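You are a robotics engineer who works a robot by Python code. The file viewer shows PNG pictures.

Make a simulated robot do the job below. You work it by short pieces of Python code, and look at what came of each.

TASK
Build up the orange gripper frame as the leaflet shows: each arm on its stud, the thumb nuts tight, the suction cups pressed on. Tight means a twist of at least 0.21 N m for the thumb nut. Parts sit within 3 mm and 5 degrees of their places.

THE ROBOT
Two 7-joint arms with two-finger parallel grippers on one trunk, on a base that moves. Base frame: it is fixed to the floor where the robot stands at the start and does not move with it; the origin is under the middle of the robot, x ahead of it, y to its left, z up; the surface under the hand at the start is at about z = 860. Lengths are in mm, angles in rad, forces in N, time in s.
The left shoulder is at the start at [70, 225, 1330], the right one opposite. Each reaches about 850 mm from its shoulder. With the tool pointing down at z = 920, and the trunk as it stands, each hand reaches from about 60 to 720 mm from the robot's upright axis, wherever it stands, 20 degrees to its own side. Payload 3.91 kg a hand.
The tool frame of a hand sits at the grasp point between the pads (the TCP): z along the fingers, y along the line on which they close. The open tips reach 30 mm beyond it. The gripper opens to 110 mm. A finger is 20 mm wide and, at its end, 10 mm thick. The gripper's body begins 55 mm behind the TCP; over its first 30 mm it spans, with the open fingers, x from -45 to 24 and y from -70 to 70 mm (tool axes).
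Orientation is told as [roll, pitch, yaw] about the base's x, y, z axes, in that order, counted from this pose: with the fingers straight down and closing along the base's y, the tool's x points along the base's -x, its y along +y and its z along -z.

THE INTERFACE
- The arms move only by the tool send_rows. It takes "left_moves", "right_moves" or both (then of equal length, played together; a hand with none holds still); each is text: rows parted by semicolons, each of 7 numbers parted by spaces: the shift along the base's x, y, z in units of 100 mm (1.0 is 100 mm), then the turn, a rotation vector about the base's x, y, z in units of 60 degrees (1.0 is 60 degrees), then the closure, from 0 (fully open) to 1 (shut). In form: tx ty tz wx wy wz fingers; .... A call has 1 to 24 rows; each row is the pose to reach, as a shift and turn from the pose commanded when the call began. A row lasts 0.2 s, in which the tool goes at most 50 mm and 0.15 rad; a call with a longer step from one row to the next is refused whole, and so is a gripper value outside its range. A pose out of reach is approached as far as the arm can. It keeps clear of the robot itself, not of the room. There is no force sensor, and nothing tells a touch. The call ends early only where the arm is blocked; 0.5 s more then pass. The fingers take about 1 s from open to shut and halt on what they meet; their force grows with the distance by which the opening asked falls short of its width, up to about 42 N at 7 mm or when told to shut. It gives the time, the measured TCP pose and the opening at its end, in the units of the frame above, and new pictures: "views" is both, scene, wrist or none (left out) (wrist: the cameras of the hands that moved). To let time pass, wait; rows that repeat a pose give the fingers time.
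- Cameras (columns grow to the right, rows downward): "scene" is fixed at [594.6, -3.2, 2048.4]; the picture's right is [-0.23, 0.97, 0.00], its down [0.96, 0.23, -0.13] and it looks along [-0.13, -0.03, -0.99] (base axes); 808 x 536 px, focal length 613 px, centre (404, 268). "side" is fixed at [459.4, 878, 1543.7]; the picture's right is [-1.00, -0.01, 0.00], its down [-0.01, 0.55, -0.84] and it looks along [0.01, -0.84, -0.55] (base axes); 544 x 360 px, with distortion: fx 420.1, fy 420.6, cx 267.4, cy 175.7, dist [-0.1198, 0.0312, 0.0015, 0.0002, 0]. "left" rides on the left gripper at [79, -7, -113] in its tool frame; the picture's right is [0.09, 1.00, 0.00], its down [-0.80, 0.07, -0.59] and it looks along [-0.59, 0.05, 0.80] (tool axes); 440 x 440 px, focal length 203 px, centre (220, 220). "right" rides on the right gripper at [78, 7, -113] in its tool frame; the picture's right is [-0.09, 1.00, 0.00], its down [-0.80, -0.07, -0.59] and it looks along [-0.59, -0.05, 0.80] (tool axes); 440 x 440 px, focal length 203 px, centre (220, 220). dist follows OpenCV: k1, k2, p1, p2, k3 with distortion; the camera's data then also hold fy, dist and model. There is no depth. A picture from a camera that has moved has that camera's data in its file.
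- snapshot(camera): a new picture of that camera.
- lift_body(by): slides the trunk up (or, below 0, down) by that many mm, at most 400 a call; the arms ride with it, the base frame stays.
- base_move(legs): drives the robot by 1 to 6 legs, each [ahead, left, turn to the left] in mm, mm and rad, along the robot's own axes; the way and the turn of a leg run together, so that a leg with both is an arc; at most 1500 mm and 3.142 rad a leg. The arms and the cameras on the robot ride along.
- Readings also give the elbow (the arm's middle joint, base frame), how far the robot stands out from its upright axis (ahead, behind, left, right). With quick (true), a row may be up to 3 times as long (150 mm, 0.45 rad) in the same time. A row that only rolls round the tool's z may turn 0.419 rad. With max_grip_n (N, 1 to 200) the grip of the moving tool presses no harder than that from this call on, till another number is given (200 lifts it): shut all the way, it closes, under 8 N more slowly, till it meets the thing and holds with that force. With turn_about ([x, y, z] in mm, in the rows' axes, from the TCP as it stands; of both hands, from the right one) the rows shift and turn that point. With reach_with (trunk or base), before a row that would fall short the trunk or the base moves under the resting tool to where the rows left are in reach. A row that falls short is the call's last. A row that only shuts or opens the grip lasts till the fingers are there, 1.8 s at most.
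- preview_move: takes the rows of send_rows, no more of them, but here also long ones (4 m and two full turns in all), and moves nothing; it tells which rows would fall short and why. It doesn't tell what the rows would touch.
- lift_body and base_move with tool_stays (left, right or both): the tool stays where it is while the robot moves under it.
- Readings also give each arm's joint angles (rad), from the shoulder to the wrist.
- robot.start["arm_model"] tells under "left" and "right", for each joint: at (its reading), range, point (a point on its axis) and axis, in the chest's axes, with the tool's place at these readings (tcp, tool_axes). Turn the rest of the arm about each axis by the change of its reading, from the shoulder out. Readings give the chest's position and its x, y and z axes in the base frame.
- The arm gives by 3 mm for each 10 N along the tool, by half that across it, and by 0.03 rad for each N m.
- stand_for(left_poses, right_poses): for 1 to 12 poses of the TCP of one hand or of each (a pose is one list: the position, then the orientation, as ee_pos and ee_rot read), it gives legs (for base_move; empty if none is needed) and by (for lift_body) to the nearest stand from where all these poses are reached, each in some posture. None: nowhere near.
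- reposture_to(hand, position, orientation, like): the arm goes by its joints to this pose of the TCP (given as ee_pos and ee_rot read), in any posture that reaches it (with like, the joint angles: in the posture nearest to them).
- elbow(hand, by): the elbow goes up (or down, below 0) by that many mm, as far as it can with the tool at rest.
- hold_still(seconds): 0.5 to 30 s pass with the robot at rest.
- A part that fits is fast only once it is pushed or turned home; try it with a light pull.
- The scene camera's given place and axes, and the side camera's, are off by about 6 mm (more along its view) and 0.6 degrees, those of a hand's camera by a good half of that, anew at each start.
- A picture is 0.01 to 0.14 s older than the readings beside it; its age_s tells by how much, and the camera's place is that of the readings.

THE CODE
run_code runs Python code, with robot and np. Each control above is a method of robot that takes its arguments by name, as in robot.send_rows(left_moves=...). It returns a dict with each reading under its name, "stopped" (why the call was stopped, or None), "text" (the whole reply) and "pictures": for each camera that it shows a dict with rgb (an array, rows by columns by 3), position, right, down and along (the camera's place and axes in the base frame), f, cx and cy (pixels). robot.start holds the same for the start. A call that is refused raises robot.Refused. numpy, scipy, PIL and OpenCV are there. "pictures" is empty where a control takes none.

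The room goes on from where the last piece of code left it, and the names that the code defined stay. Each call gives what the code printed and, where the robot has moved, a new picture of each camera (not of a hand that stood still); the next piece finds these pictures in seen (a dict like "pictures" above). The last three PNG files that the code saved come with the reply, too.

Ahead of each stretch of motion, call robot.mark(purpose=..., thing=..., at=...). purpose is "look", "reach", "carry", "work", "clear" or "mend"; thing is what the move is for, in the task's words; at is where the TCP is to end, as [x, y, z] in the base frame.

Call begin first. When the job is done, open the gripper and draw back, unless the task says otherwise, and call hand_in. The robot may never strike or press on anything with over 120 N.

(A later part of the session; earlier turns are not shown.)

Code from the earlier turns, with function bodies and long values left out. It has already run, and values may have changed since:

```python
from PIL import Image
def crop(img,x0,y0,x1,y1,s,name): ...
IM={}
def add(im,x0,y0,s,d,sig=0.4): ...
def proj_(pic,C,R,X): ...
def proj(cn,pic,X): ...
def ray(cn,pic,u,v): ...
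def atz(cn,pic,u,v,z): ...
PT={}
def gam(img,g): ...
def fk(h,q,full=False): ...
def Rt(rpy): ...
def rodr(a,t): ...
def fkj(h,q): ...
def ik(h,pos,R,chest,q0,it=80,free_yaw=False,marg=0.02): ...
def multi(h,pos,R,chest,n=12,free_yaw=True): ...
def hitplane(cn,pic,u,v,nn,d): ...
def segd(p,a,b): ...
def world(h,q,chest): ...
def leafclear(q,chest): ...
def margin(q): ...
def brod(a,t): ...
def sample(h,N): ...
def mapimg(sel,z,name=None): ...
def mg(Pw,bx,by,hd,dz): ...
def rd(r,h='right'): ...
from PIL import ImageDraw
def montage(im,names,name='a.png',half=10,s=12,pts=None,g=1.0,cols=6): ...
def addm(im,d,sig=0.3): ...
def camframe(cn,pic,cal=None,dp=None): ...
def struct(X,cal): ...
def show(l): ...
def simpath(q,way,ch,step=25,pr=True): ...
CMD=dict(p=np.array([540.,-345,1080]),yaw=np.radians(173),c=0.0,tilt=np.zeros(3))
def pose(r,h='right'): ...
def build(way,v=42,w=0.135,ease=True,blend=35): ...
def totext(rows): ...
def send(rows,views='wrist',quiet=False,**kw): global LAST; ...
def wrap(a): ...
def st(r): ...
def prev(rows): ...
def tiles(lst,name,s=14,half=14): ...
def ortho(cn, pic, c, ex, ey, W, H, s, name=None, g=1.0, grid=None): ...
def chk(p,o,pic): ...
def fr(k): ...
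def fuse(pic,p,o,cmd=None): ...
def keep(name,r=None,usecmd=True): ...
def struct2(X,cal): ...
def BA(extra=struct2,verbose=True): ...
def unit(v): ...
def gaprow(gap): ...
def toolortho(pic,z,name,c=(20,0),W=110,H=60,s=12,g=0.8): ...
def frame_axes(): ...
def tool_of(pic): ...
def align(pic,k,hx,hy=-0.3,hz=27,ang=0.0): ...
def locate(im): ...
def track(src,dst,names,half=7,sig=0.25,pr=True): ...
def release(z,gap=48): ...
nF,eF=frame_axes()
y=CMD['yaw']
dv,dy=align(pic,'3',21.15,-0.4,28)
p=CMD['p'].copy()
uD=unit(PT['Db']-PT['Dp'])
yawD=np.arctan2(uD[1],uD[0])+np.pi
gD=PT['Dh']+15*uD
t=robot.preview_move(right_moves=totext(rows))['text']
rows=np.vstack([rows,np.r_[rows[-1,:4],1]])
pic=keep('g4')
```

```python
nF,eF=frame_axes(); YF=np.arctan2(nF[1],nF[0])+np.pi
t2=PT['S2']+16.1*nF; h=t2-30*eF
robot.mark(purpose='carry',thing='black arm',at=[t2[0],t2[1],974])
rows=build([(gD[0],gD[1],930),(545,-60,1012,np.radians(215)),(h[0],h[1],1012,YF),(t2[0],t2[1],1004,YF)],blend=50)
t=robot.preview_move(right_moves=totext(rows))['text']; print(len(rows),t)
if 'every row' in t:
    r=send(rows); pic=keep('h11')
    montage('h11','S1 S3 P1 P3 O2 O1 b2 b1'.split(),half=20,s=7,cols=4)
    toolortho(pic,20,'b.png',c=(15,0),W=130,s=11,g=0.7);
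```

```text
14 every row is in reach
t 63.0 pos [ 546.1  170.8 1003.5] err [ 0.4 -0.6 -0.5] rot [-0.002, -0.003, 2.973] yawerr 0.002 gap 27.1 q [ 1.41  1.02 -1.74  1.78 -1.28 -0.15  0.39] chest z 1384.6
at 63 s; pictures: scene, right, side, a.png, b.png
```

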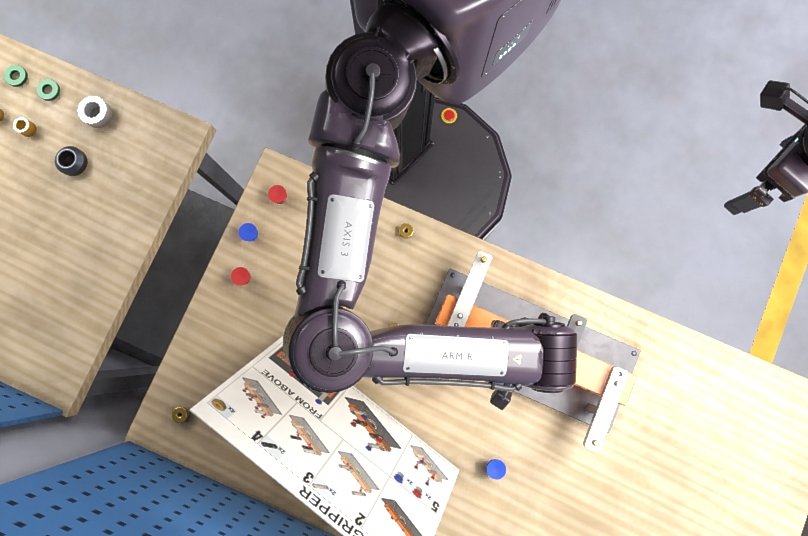

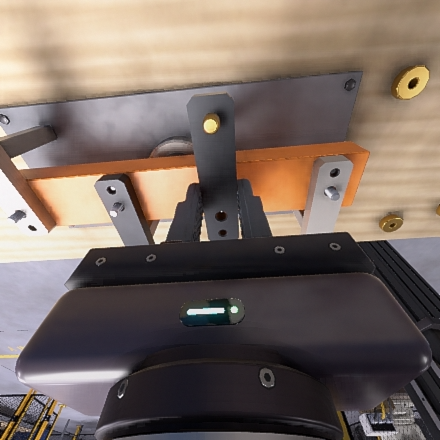

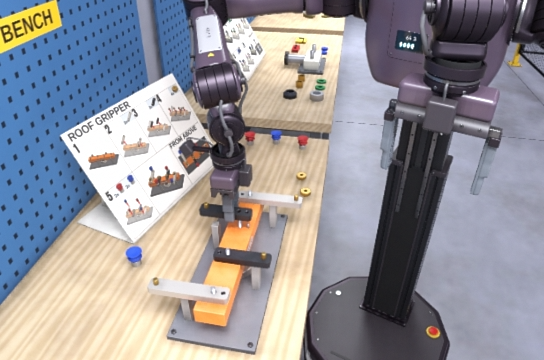

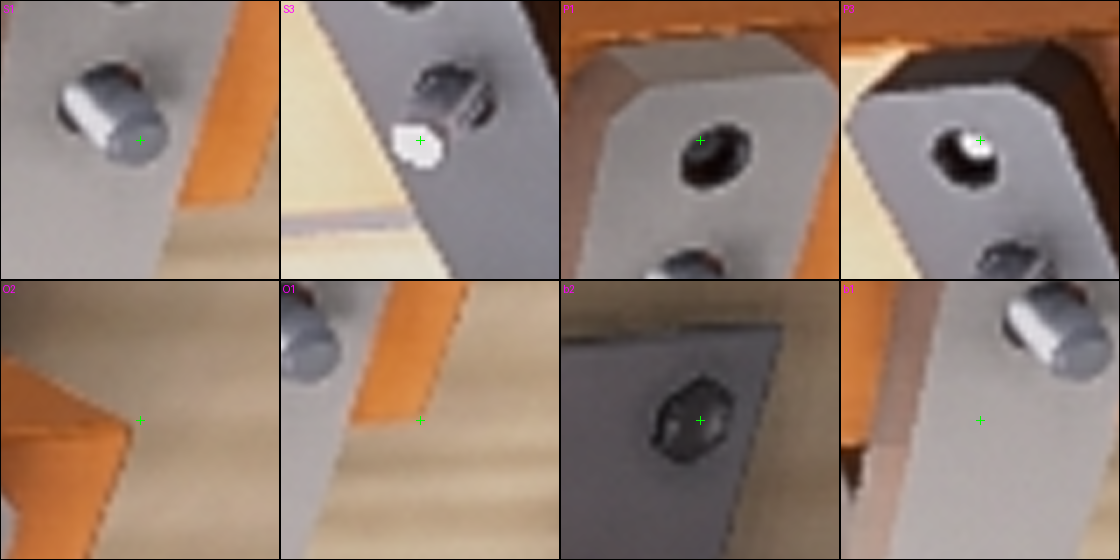

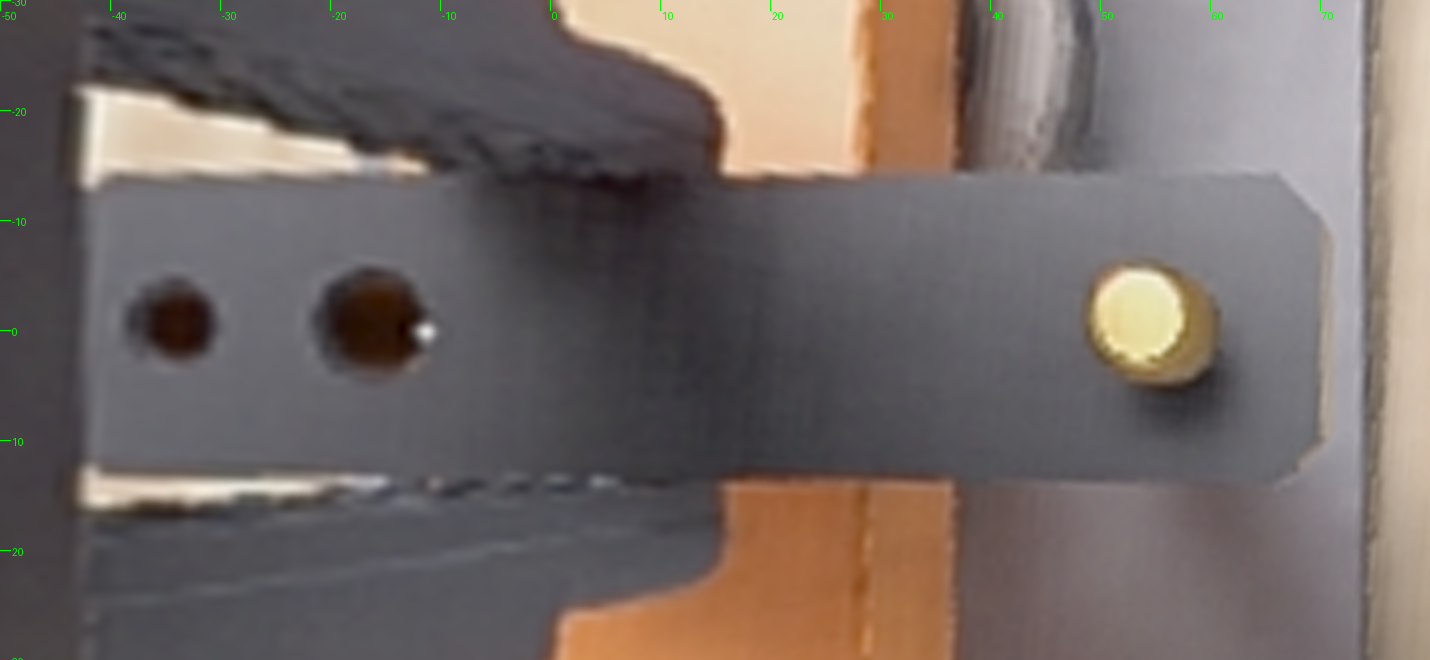

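```python
addm('h11',dict(S1=(137,140),S3=(418,146),P3=(978,143),O2=(134,424),O1=(423,418),b2=(693,420)),0.25)
locate('h11'); dv,dy=align(pic,'2',-16.1,-0.4,27)
p=CMD['p']+[dv[0],dv[1],0]; y=CMD['yaw']
if np.hypot(*dv[:2])<2:
    r=send([[p[0],p[1],z,y,1] for z in (1002.7,1001,998.5,996.5,994.5)]); pic=keep('h12',usecmd=False); print(pic['raw'])
    track('h11','h12','S1 S3 O2 O1 b2'.split()); locate('h12'); dv,dy=align(pic,'2',-16.1,-0.4,27)
    if tool_of(pic)[0][2]<996.7:
        p=CMD['p']+0.7*np.array([dv[0],dv[1],0])
        r=send(build([(p[0],p[1],972.5)],v=8)); pic=keep('h13',usecmd=False); print(pic['raw'])
    toolortho(pic,20,'b.png',c=(15,0),W=130,s=11,g=0.7);
```

```text
dp [ 0.24 -0.21 -0.14] [0.4  0.22 2.12] rms 0.33 [('O1', [-0.8, 0.3])]
tool [ 546.12  170.8  1003.16] vs cmd [ 0.43 -0.58 -0.84] tilt [-2.23  1.08] to stud: n -0.46 e 0.12 z -10.50 dyaw -0.0021
t 64.4 pos [545.5 171.2 993.6] err [ 0.2 -0.4 -0.9] rot [-0.001, -0.003, 2.974] yawerr 0.003 gap 27.1 q [ 1.39  1.02 -1.75  1.76 -1.26 -0.16  0.37] chest z 1384.6
[array([545.5, 171.2, 993.6]), array([545.06, 171.22, 994.26])]
[('S1', [-0.01, 0.27], 0.96), ('S3', [-0.35, -0.47], 0.96), ('O2', [0.07, 0.51], 0.98), ('O1', [0.61, 0.3], 0.98), ('b2', [-0.26, 0.44], 0.93)]
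dp [-0.15 -0.09 -0.71] [ 0.32 -0.1   2.05] rms 0.41 [('O1', [-1.0, 0.6])]
tool [545.83 171.23 994.42] vs cmd [ 0.57 -0.34 -0.08] tilt [-3.35 -0.88] to stud: n -0.08 e -0.19 z -1.77 dyaw -0.0031
t 65.6 pos [545.9 170.9 975. ] err [ 0.7 -0.6  2.5] rot [-0.005, 0.0, 2.974] yawerr 0.003 gap 27.1 q [ 1.35  1.   -1.76  1.73 -1.21 -0.18  0.36] chest z 1384.7
[array([545.9, 170.9, 975. ]), array([545.39, 171.46, 973.23])]
at 66 s; pictures: scene, right, side, b.png
```

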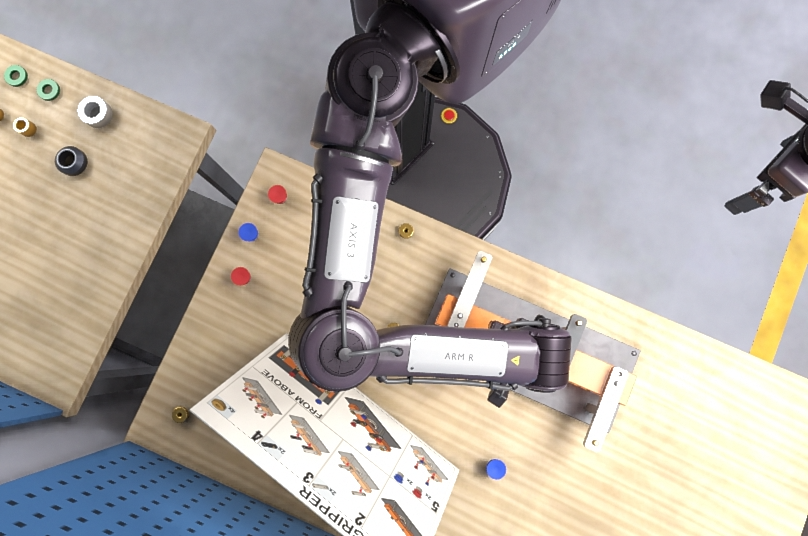

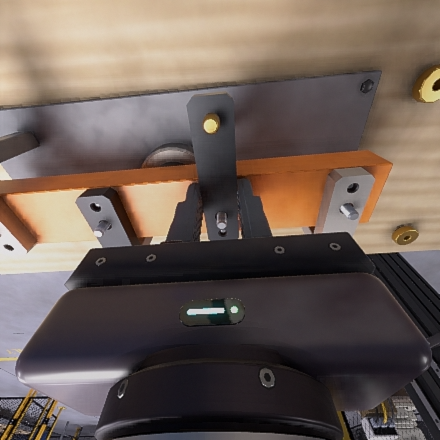

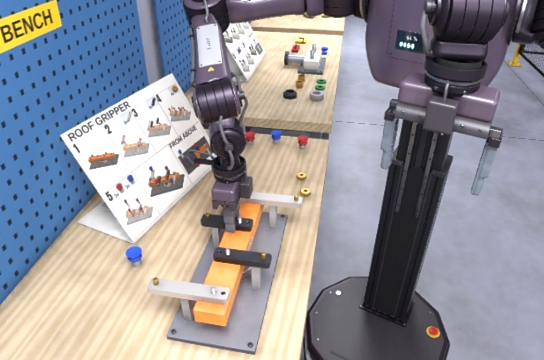

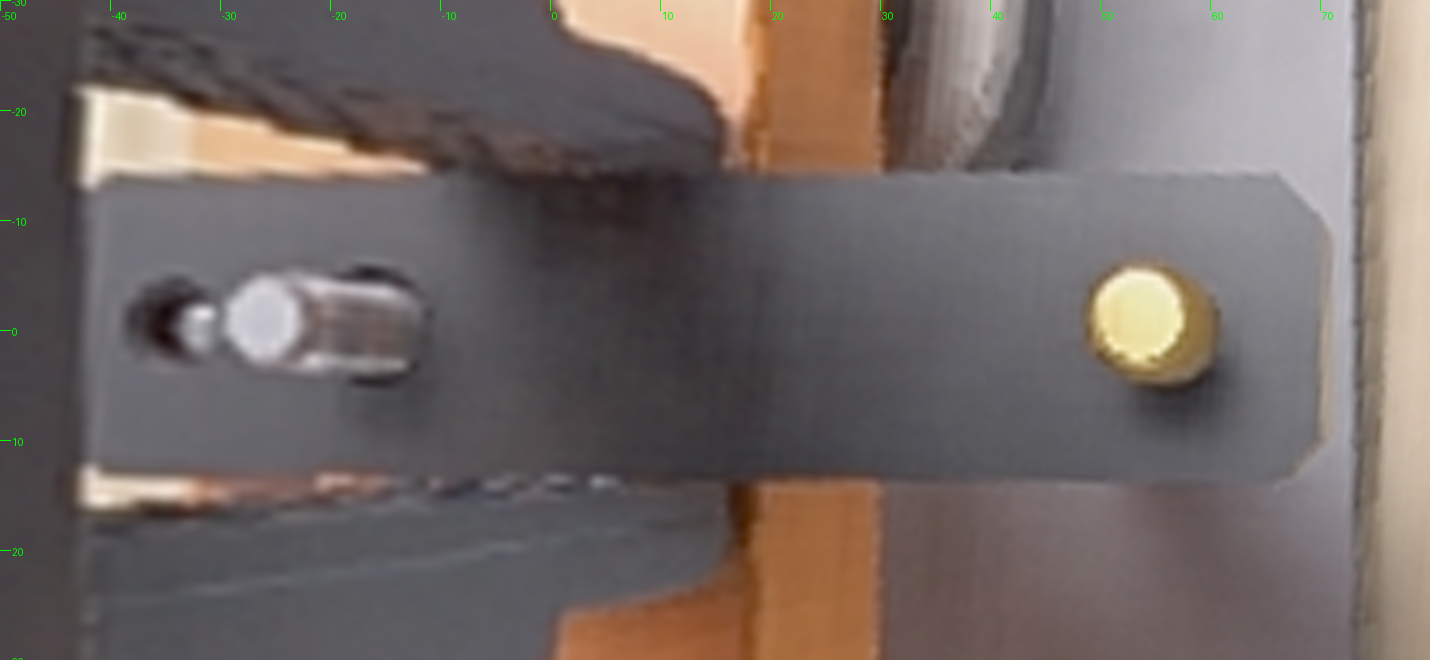

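```python
def ring(im,c,r,s,W,col=(0,255,0)):
    d=ImageDraw.Draw(im); X=W*s/2+c[0]*s; Y=W*s/2+c[1]*s; d.ellipse([X-r*s,Y-r*s,X+r*s,Y+r*s],outline=col)
def otiles(lst,name,W=44,s=9,rr=(15,),cols=4,g=1.0):
    T=[]
    for k,X in lst:
        im=Image.fromarray(ortho(*IM[k],X,[1,0,0],[0,-1,0],W,W,s,None,g))
        for r_ in rr: ring(im,(0,0),r_,s,W)
        ImageDraw.Draw(im).text((3,3),k,fill=(255,0,255)); T.append(im)
    w=T[0].size[0]; out=Image.new('RGB',(w*min(cols,len(T)),w*((len(T)+cols-1)//cols)))
    for i,t in enumerate(T): out.paste(t,((i%cols)*w,(i//cols)*w))
    out.save(name)
otiles([('h1',PT['N3']),('h2',PT['N3']),('h3',PT['N3']),('h11',PT['N3']),('a1',PT['N2']),('g2',PT['N2']),('g2',PT['N1']),('g4',PT['N1'])],'a.png',rr=(0.3,17))
crop(IM['g4'][1]['rgb'],0,195,60,255,14,'b.png')
```

```text
at 66 s; pictures: a.png, b.png
```

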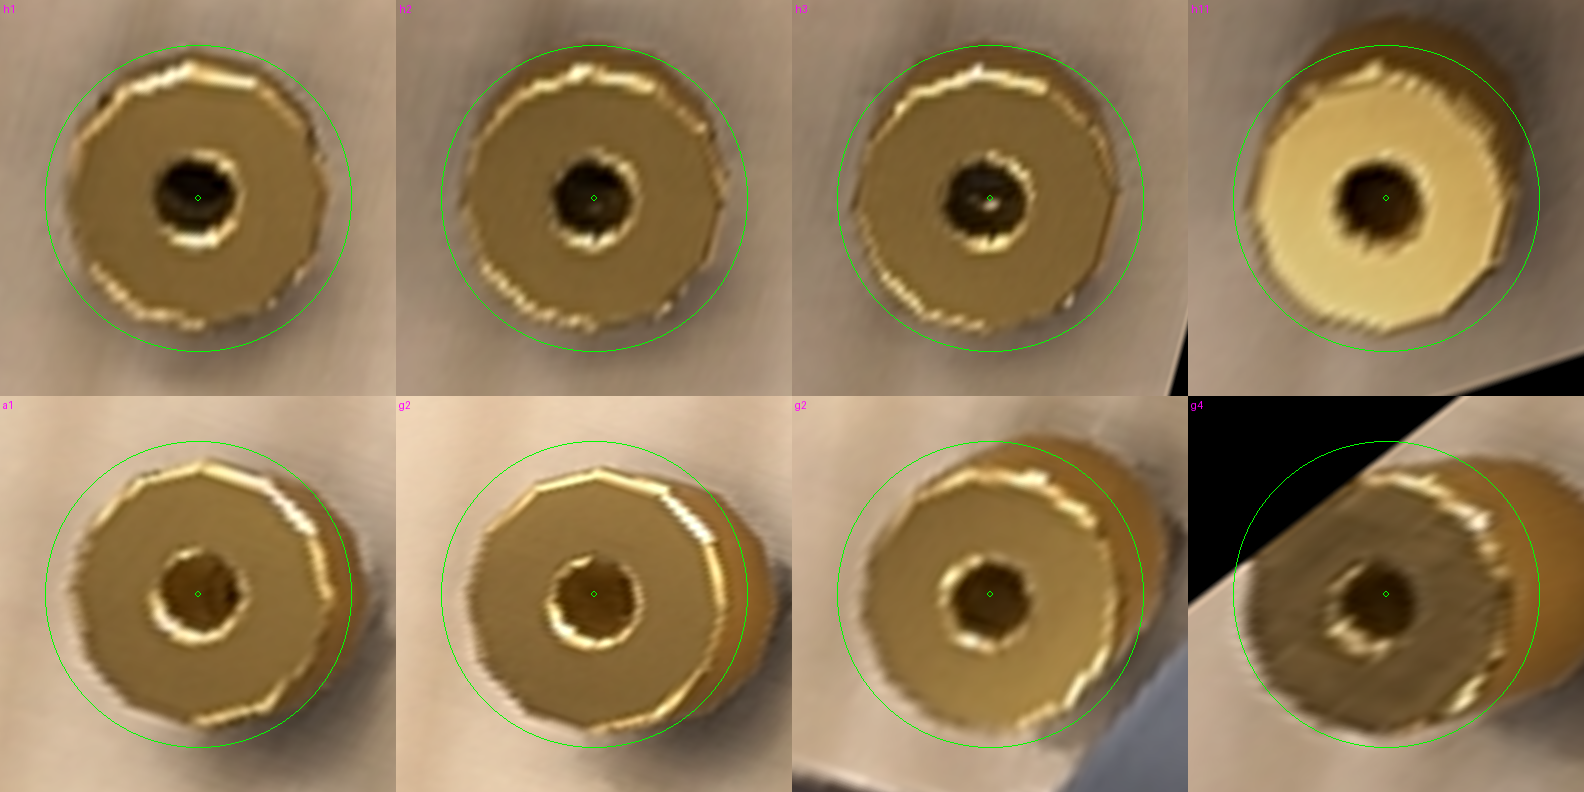

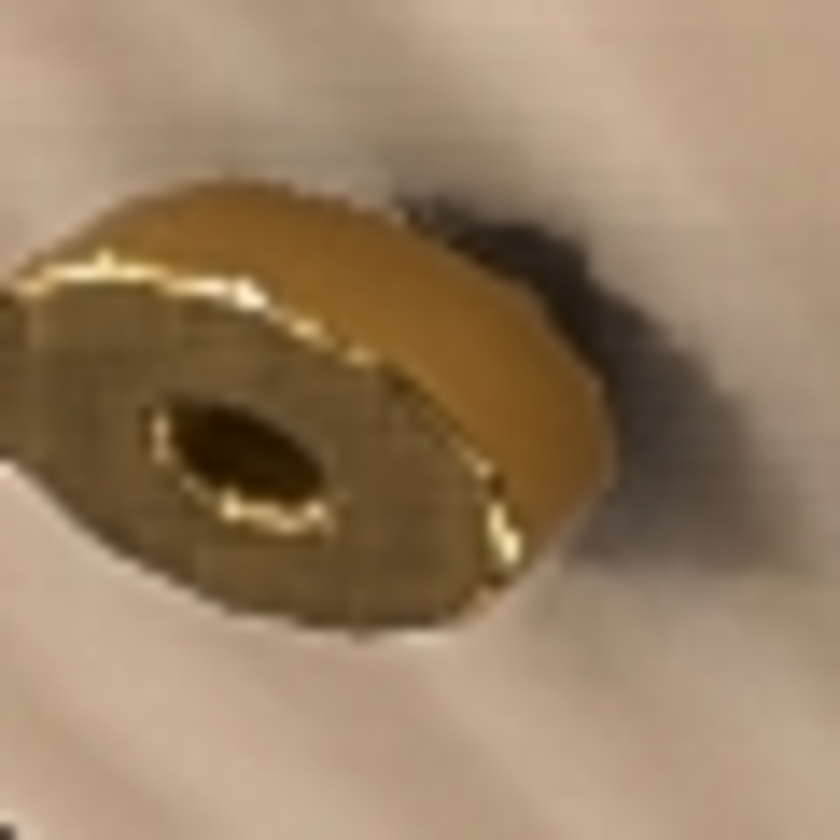

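```python
robot.mark(purpose='clear',thing='black arm',at=[CMD['p'][0],CMD['p'][1],1010])
release(974); p=CMD['p'].copy()
g=PT['N3']; yawN=np.radians(288)
robot.mark(purpose='reach',thing='thumb nut',at=[g[0],g[1],890])
rows=build([(p[0],p[1],1016),(560,10,1010,np.radians(255)),(g[0],g[1],975,np.radians(280)),(g[0],g[1],925,yawN)],blend=18,v=46,w=0.145)
t=robot.preview_move(right_moves=totext(rows))['text']; print(len(rows),t)
if 'every row' in t:
    r=send(rows); pic=keep('n1'); print(pic['raw'])
    toolortho(pic,925-871.4,'a.png',c=(0,0),W=70,H=70,s=14)
```

```text
t 67.3 pos [545.9 170.4 975.1] err [ 0.7 -1.1  1.1] rot [-0.005, -0.002, 2.974] yawerr 0.003 gap 48.0 q [ 1.35  1.   -1.76  1.74 -1.21 -0.18  0.36] chest z 1384.6
17 every row is in reach
t 71.8 pos [565.7 -35.7 927. ] err [1.2 0.4 2. ] rot [-0.004, 0.006, -1.256] yawerr 0.001 gap 48.0 q [ 1.16  1.58 -1.91  2.01 -0.86 -0.29 -2.09] chest z 1384.9
[array([565.7, -35.7, 927. ]), array([564.87, -34.4 , 926.07]), array([564.48, -36.15, 925.  ])]
at 72 s; pictures: scene, right, side, a.png
```

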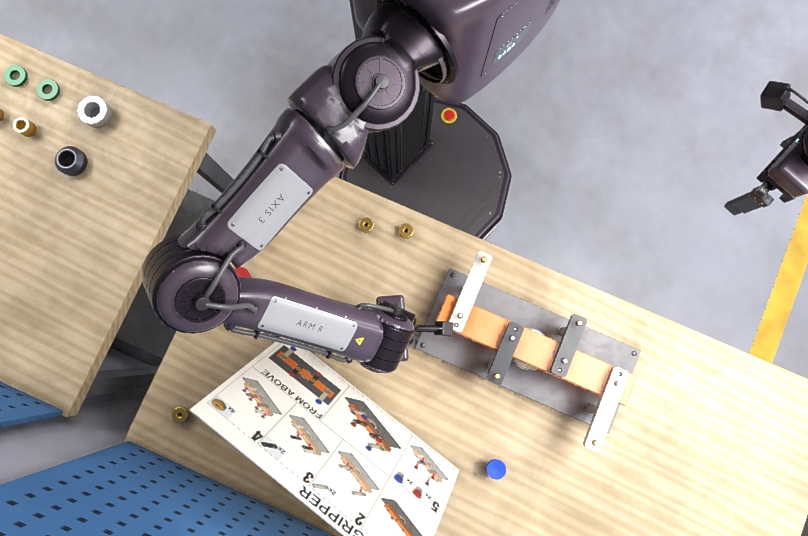

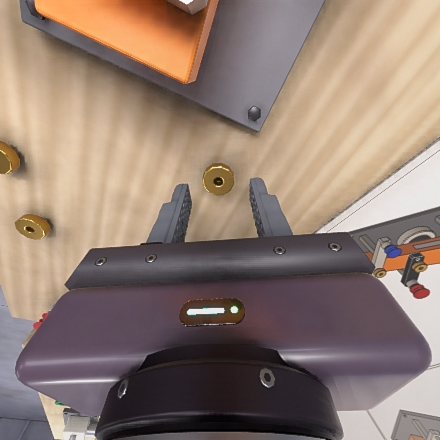

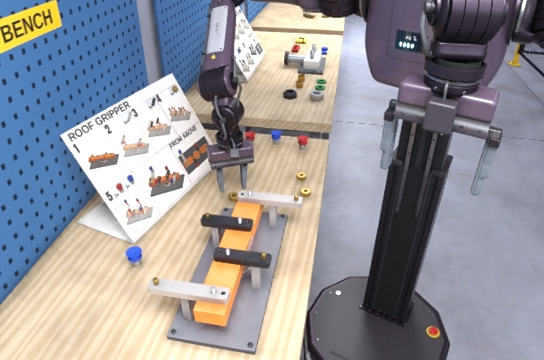

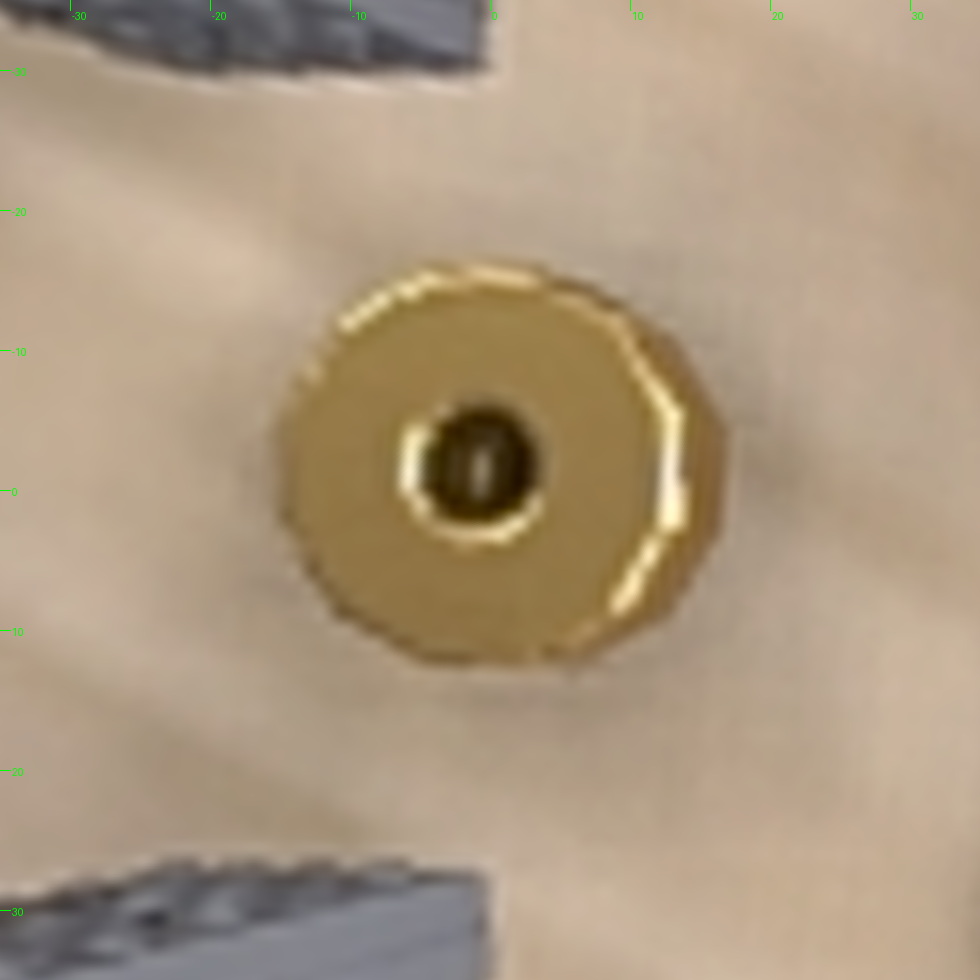

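```python
RT=pic['RT']; d=RT@np.array([-1.4,-1.0,0]); p=CMD['p']+[d[0],d[1],0]
rows=build([(p[0],p[1],889.5)],v=22); rows=np.vstack([rows,np.r_[rows[-1,:4],1]])
r=send(rows,max_grip_n=18); pic=keep('n2'); print(pic['raw'])
toolortho(pic,pic['pT'][2]-871.4,'a.png',c=(0,0),W=70,H=70,s=14); print(pic['pT'])
```

```text
t 74.5 pos [564.  -36.7 890.2] err [0.  1.1 0.7] rot [-0.004, 0.006, -1.256] yawerr 0.001 gap 28.6 q [ 1.09  1.5  -1.95  1.92 -0.74 -0.29 -2.11] chest z 1384.9
[array([564. , -36.7, 890.2]), array([563.61, -37.55, 891.37]), array([563.96, -37.79, 889.5 ])]
[563.86 -37.34 890.36]
at 75 s; pictures: scene, right, side, a.png
```

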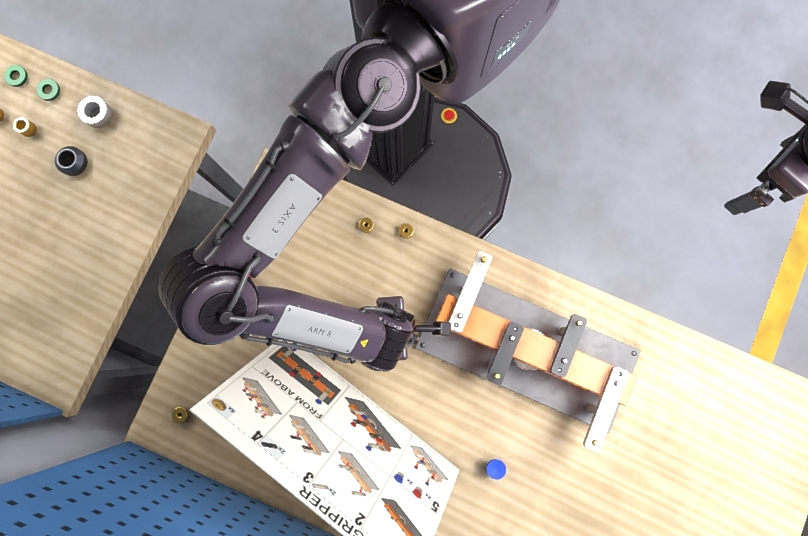

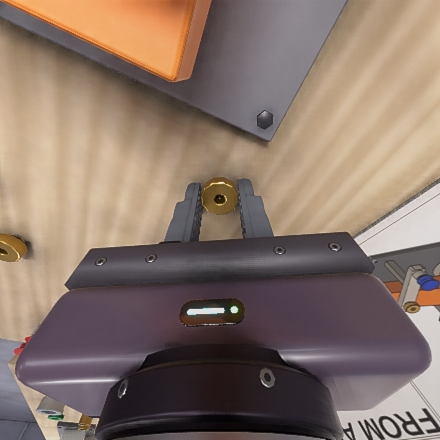

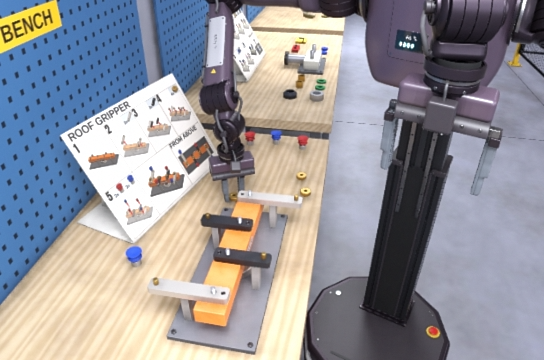

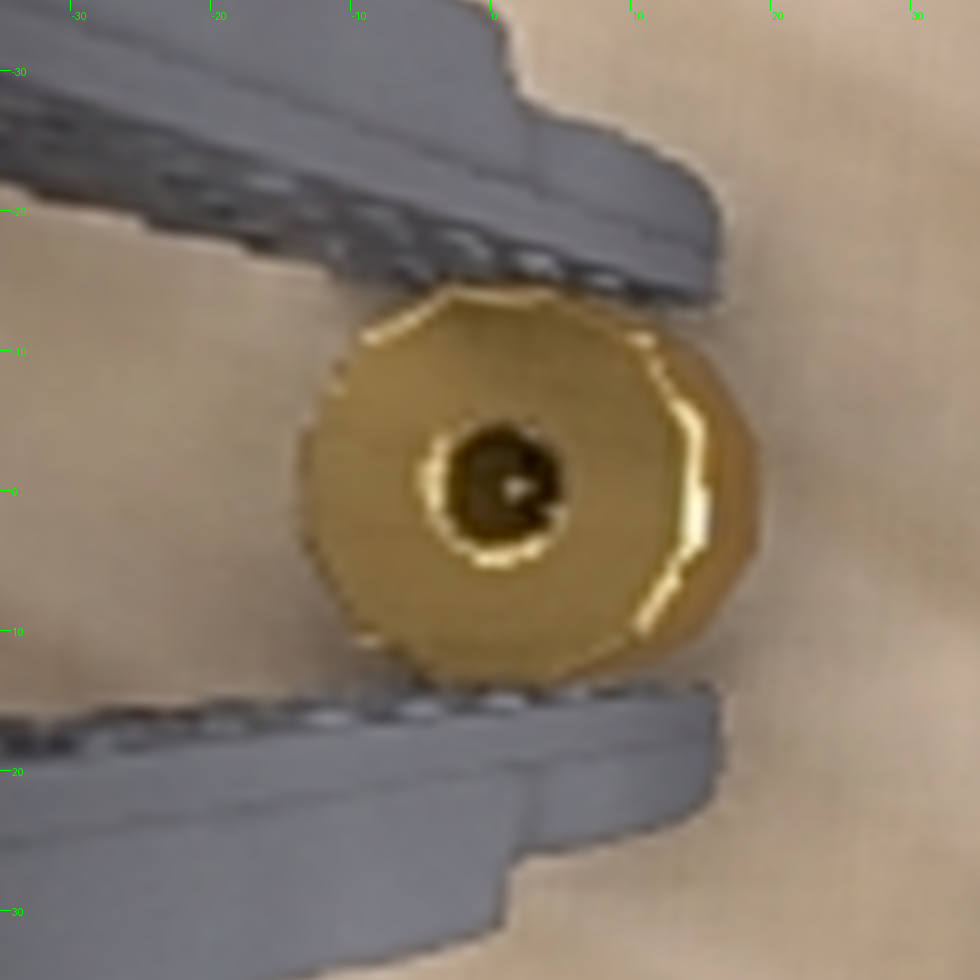

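```python
def Ryaw(y): return Rt([0,0,y])
noff=np.array([0.7,-0.25,0]); yS=np.radians(353); t=PT['S2']-Ryaw(yS)@noff
robot.mark(purpose='carry',thing='thumb nut',at=[t[0],t[1],1000])
p=CMD['p'].copy()
rows=build([(p[0],p[1],960),(550,20,1014,np.radians(312)),(t[0]+3,t[1]-30,1013,np.radians(348)),(t[0],t[1],1004.5,yS)],blend=45)
tx=robot.preview_move(right_moves=totext(rows))['text']; print(len(rows),tx)
if 'every row' in tx:
    r=send(rows); pic=keep('n3'); print(pic['raw'])
    montage('n3','S1 S3 P1 P3 O1 O2 b1 b3 T3'.split(),half=20,s=7,cols=5)
    toolortho(pic,19,'b.png',c=(0,0),W=70,H=70,s=12)
```

```text
12 every row is in reach
t 77.5 pos [ 531.6  173.9 1004.4] err [ 1.  -0.4 -0.1] rot [-0.001, 0.003, -0.126] yawerr -0.004 gap 28.6 q [ 1.45  1.   -1.8   1.81 -1.27 -0.14 -2.74] chest z 1383.9
[array([ 531.6,  173.9, 1004.4]), array([ 531.65,  173.84, 1004.62]), array([ 530.55,  174.28, 1004.5 ])]
at 78 s; pictures: scene, right, side, a.png, b.png
```

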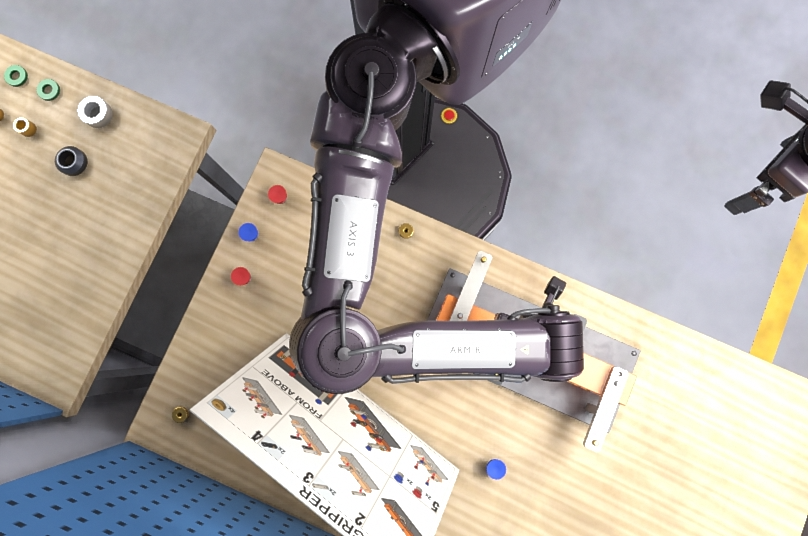

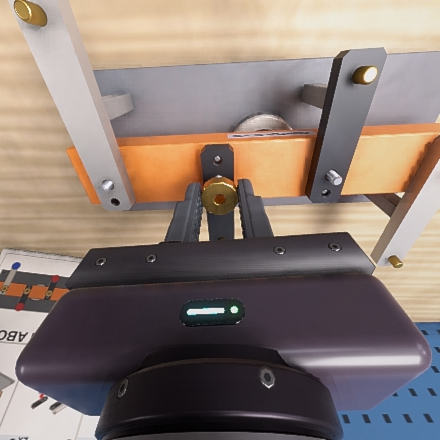

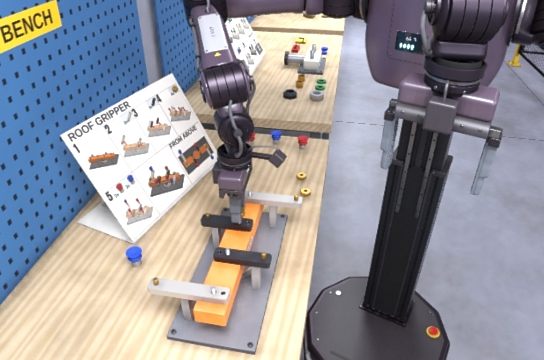

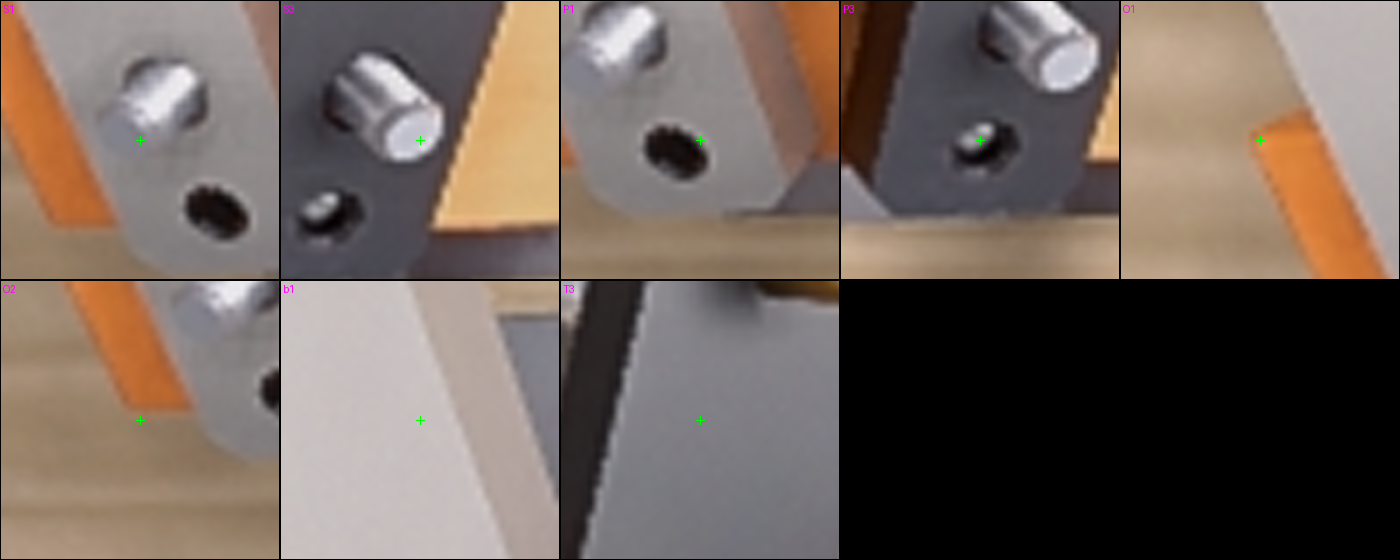

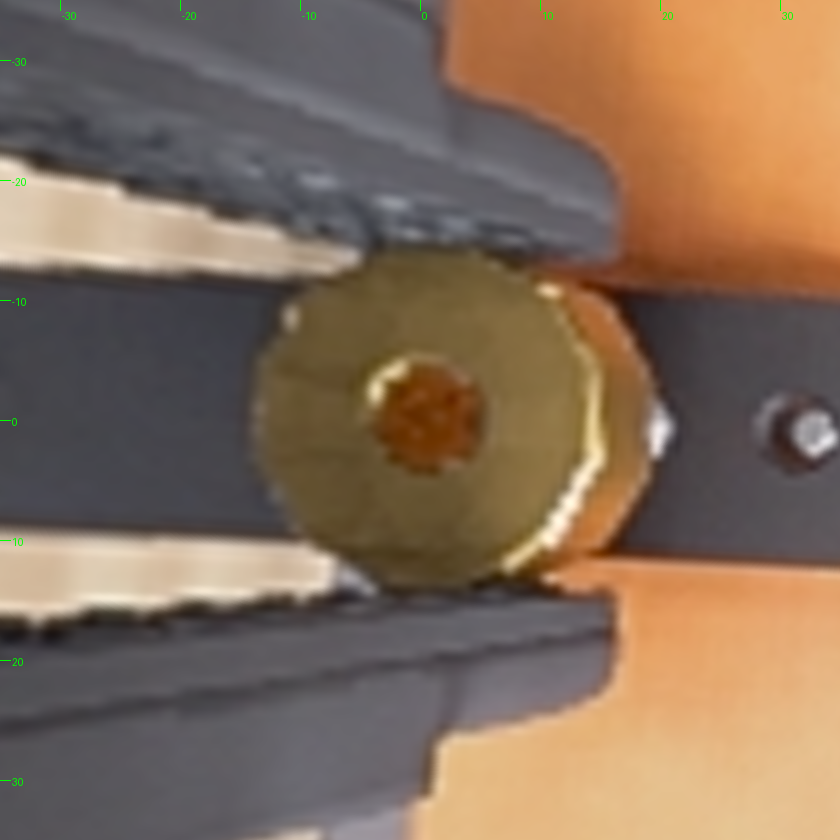

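```python
addm('n3',dict(S1=(126,127),S3=(412,132),P3=(978,133),O1=(1250,134),O2=(128,408)),0.25)
BA(); show('S1 S2 S3 S4 N1 N2 N3'); dv,dy=align(pic,'2',0.7,-0.25,34)
toolortho(pic,19,'b.png',c=(0,0),W=70,H=70,s=12);
```

```text
right cal [ 0.11  0.59 -4.64] [0.1  0.02 0.03] sd [0.26 0.58 0.76] [0.07 0.05 0.04]
h9 rms 0.15 dp [ 0.07  0.28 -0.09] [ 0.08 -0.35  0.66] []
d1 rms 0.06 dp [-0.04 -0.32 -0.21] [ 0.31 -0.5   0.25] []
h11 rms 0.16 dp [ 0.31 -0.24 -0.01] [0.29 0.12 0.95] []
h12 rms 0.13 dp [-0.08 -0.11 -0.55] [ 0.19 -0.16  1.  ] []
n3 rms 0.24 dp [0.64 0.57 0.34] [-0.28  0.49 -1.78] []
S1 [512.4, 75.4, 965.4]; S2 [529.5, 174.0, 965.4]; S3 [546.3, 272.3, 965.6]; S4 [563.4, 370.7, 965.4]; N1 [376.3, -138.1, 871.0]; N2 [369.0, -59.2, 871.1]; N3 [564.2, -36.4, 871.1]
tool [ 532.09  174.55 1004.6 ] vs cmd [1.54 0.26 0.1 ] tilt [-2.14 -0.45] to stud: n -1.74 e -0.71 z -5.22 dyaw 3.0948
at 78 s; pictures: b.png
```

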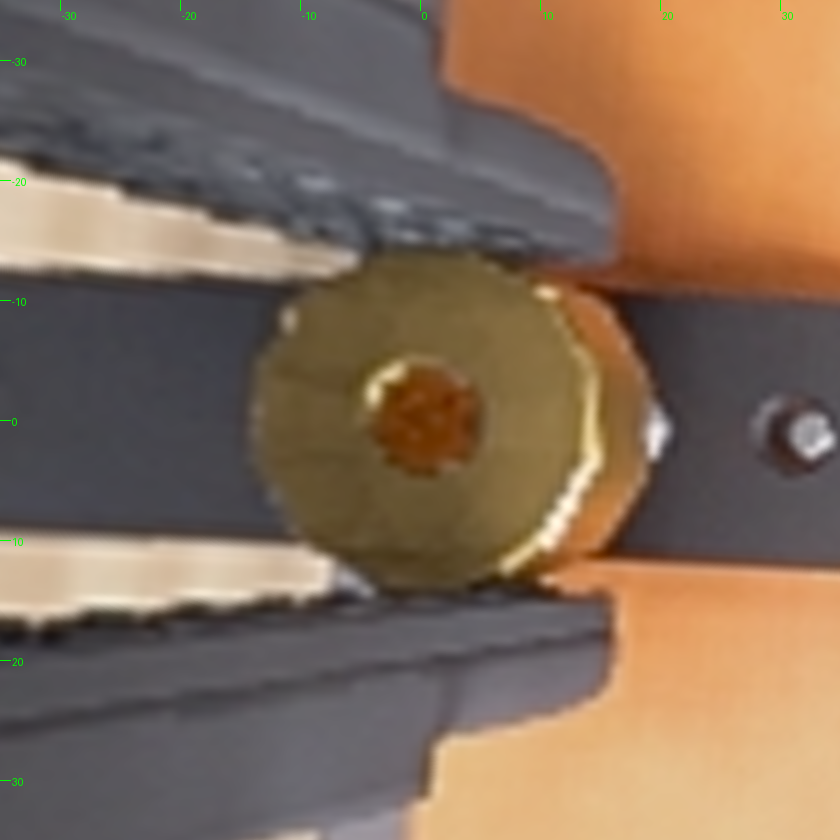

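```python
nF,eF=frame_axes(); p=CMD['p']-1.75*nF-1.05*eF; y=CMD['yaw']
r=send([[p[0],p[1],z,y,1] for z in (1003.2,1001.5,999.5,997.5,996)]); pic=keep('n4',usecmd=False); print(pic['raw'])
track('n3','n4','S1 S3 P3 O1 O2'.split()); locate('n4'); dv,dy=align(pic,'2',0.45,-0.1,34)
toolortho(pic,19,'b.png',c=(0,0),W=70,H=70,s=12);
```

```text
t 79.0 pos [528.9 173.9 996. ] err [0.3 0.4 0. ] rot [-0.001, 0.001, -0.126] yawerr -0.004 gap 28.6 q [ 1.43  0.99 -1.8   1.81 -1.25 -0.16 -2.74] chest z 1383.9
[array([528.9, 173.9, 996. ]), array([530.38, 174.74, 995.02])]
[('S1', [-0.31, 0.65], 0.96), ('S3', [0.35, 0.91], 0.95), ('P3', [0.68, 1.05], 0.97), ('O1', [-0.41, 0.72], 0.97), ('O2', [0.02, 0.65], 0.98)]
dp [-0.47  0.03  0.41] [ 0.22 -0.53 -2.55] rms 0.27 [('P3', [-0.6, -0.2])]
tool [529.76 173.73 995.18] vs cmd [ 1.11  0.18 -0.82] tilt [-1.52 -1.46] to stud: n 0.15 e 0.36 z 4.19 dyaw 3.0963
at 79 s; pictures: scene, right, side, b.png
```

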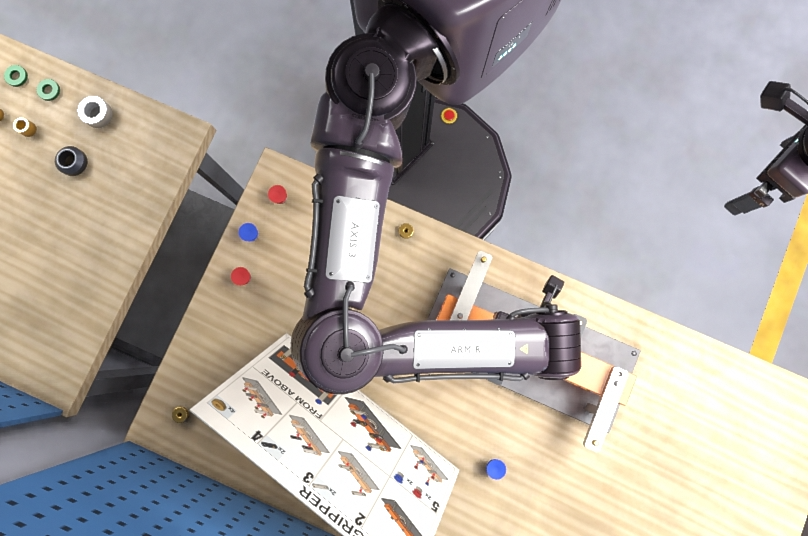

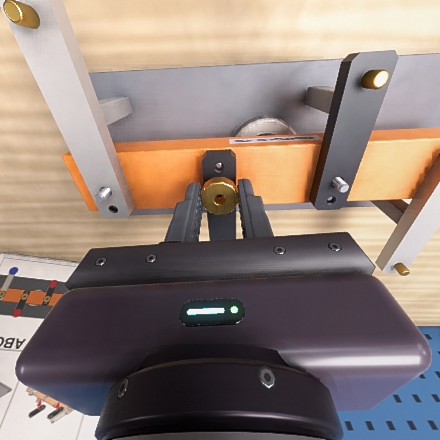

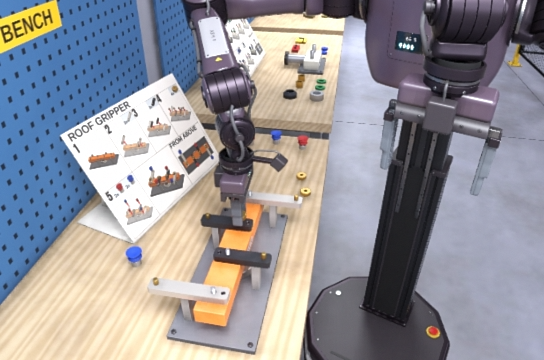

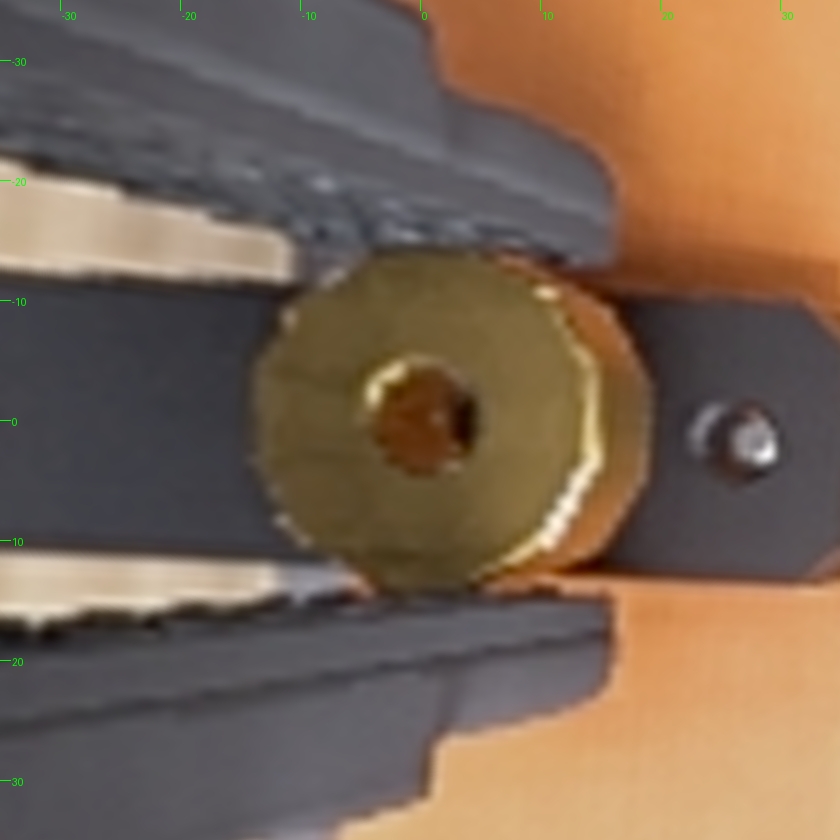

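```python
p=CMD['p'].copy()
r=send([[p[0],p[1],z,y,1] for z in (994.5,993,991.5,990.5)]); pic=keep('n5',usecmd=False); print(pic['raw'])
track('n3','n5','S1 S3 P3 O1 O2'.split()); locate('n5'); dv,dy=align(pic,'2',0.45,-0.1,34)
toolortho(pic,19,'b.png',c=(0,0),W=70,H=70,s=12);
```

```text
t 79.8 pos [530.2 173.5 994.3] err [ 1.6 -0.   3.8] rot [0.001, -0.002, -0.122] yawerr 0.000 gap 28.6 q [ 1.43  0.99 -1.8   1.8  -1.24 -0.16 -2.75] chest z 1383.8
[array([530.2, 173.5, 994.3]), array([530.1 , 173.17, 993.77])]
[('S1', [-0.27, -0.11], 0.93), ('S3', [0.84, -0.0], 0.95), ('P3', [1.14, 0.22], 0.96), ('O1', [-0.3, -0.07], 0.97), ('O2', [0.12, -0.41], 0.94)]
dp [ 0.22 -0.29  0.21] [ 0.55  0.22 -3.72] rms 0.31 [('P3', [-0.7, -0.2])]
tool [530.03 173.6  993.65] vs cmd [1.38 0.05 3.15] tilt [ 0.12 -0.96] to stud: n -0.19 e 0.42 z 5.73 dyaw 3.0888
at 80 s; pictures: scene, side, b.png
```

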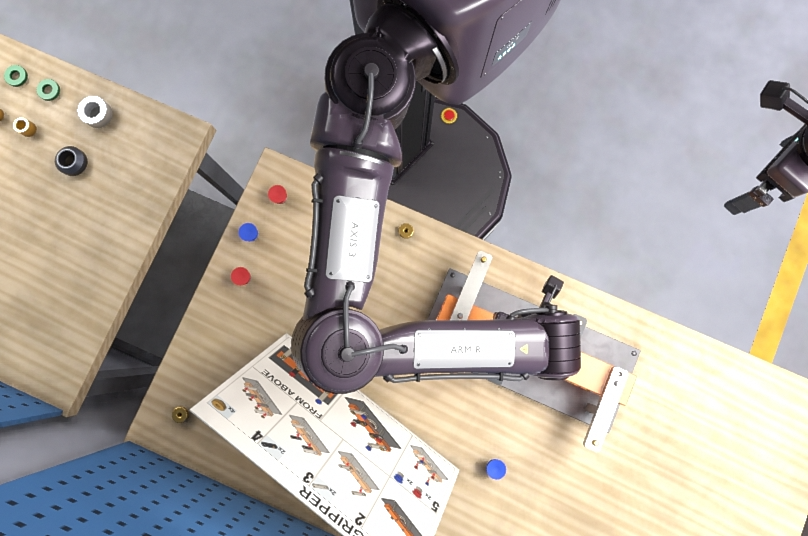

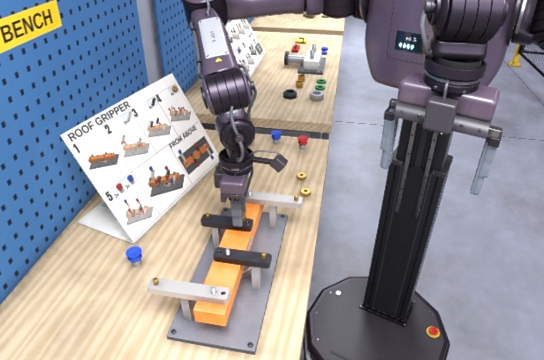

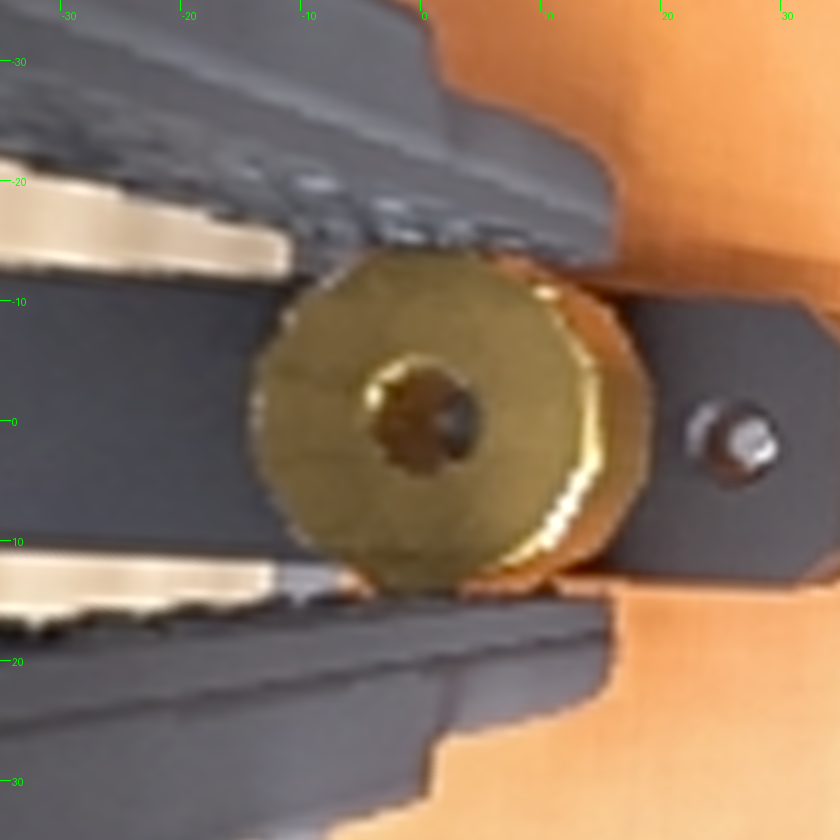

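```python
robot.mark(purpose='work',thing='thumb nut',at=[CMD['p'][0],CMD['p'][1],988])
def roll(ang,dz=0,c=None,w=0.405):
    N=int(np.ceil(abs(ang)/w+0.7)); wt=np.ones(N)
    if N>2: wt[0]=0.7; wt[-1]=0.6
    s=np.cumsum(wt)/wt.sum()
    return np.array([[CMD['p'][0],CMD['p'][1],CMD['p'][2]+dz*k,CMD['yaw']+ang*k,CMD['c'] if c is None else c] for k in s])
rows=roll(-5.6); tx=robot.preview_move(right_moves=totext(rows))['text']; print(len(rows),tx)
if 'every row' in tx:
    r=send(rows); pic=keep('n6',usecmd=False); print(pic['raw'])
    toolortho(pic,19,'b.png',c=(0,0),W=70,H=70,s=12);
```

```text
15 every row is in reach
t 83.2 pos [528.7 174.3 994.4] err [0.1 0.8 3.9] rot [-0.001, -0.002, 0.563] yawerr 0.002 gap 28.6 q [ 1.23  1.   -1.55  1.78 -1.35 -0.24  2.81] chest z 1383.4
[array([528.7, 174.3, 994.4]), array([529.59, 174.06, 991.69])]
at 83 s; pictures: scene, right, side, b.png
```

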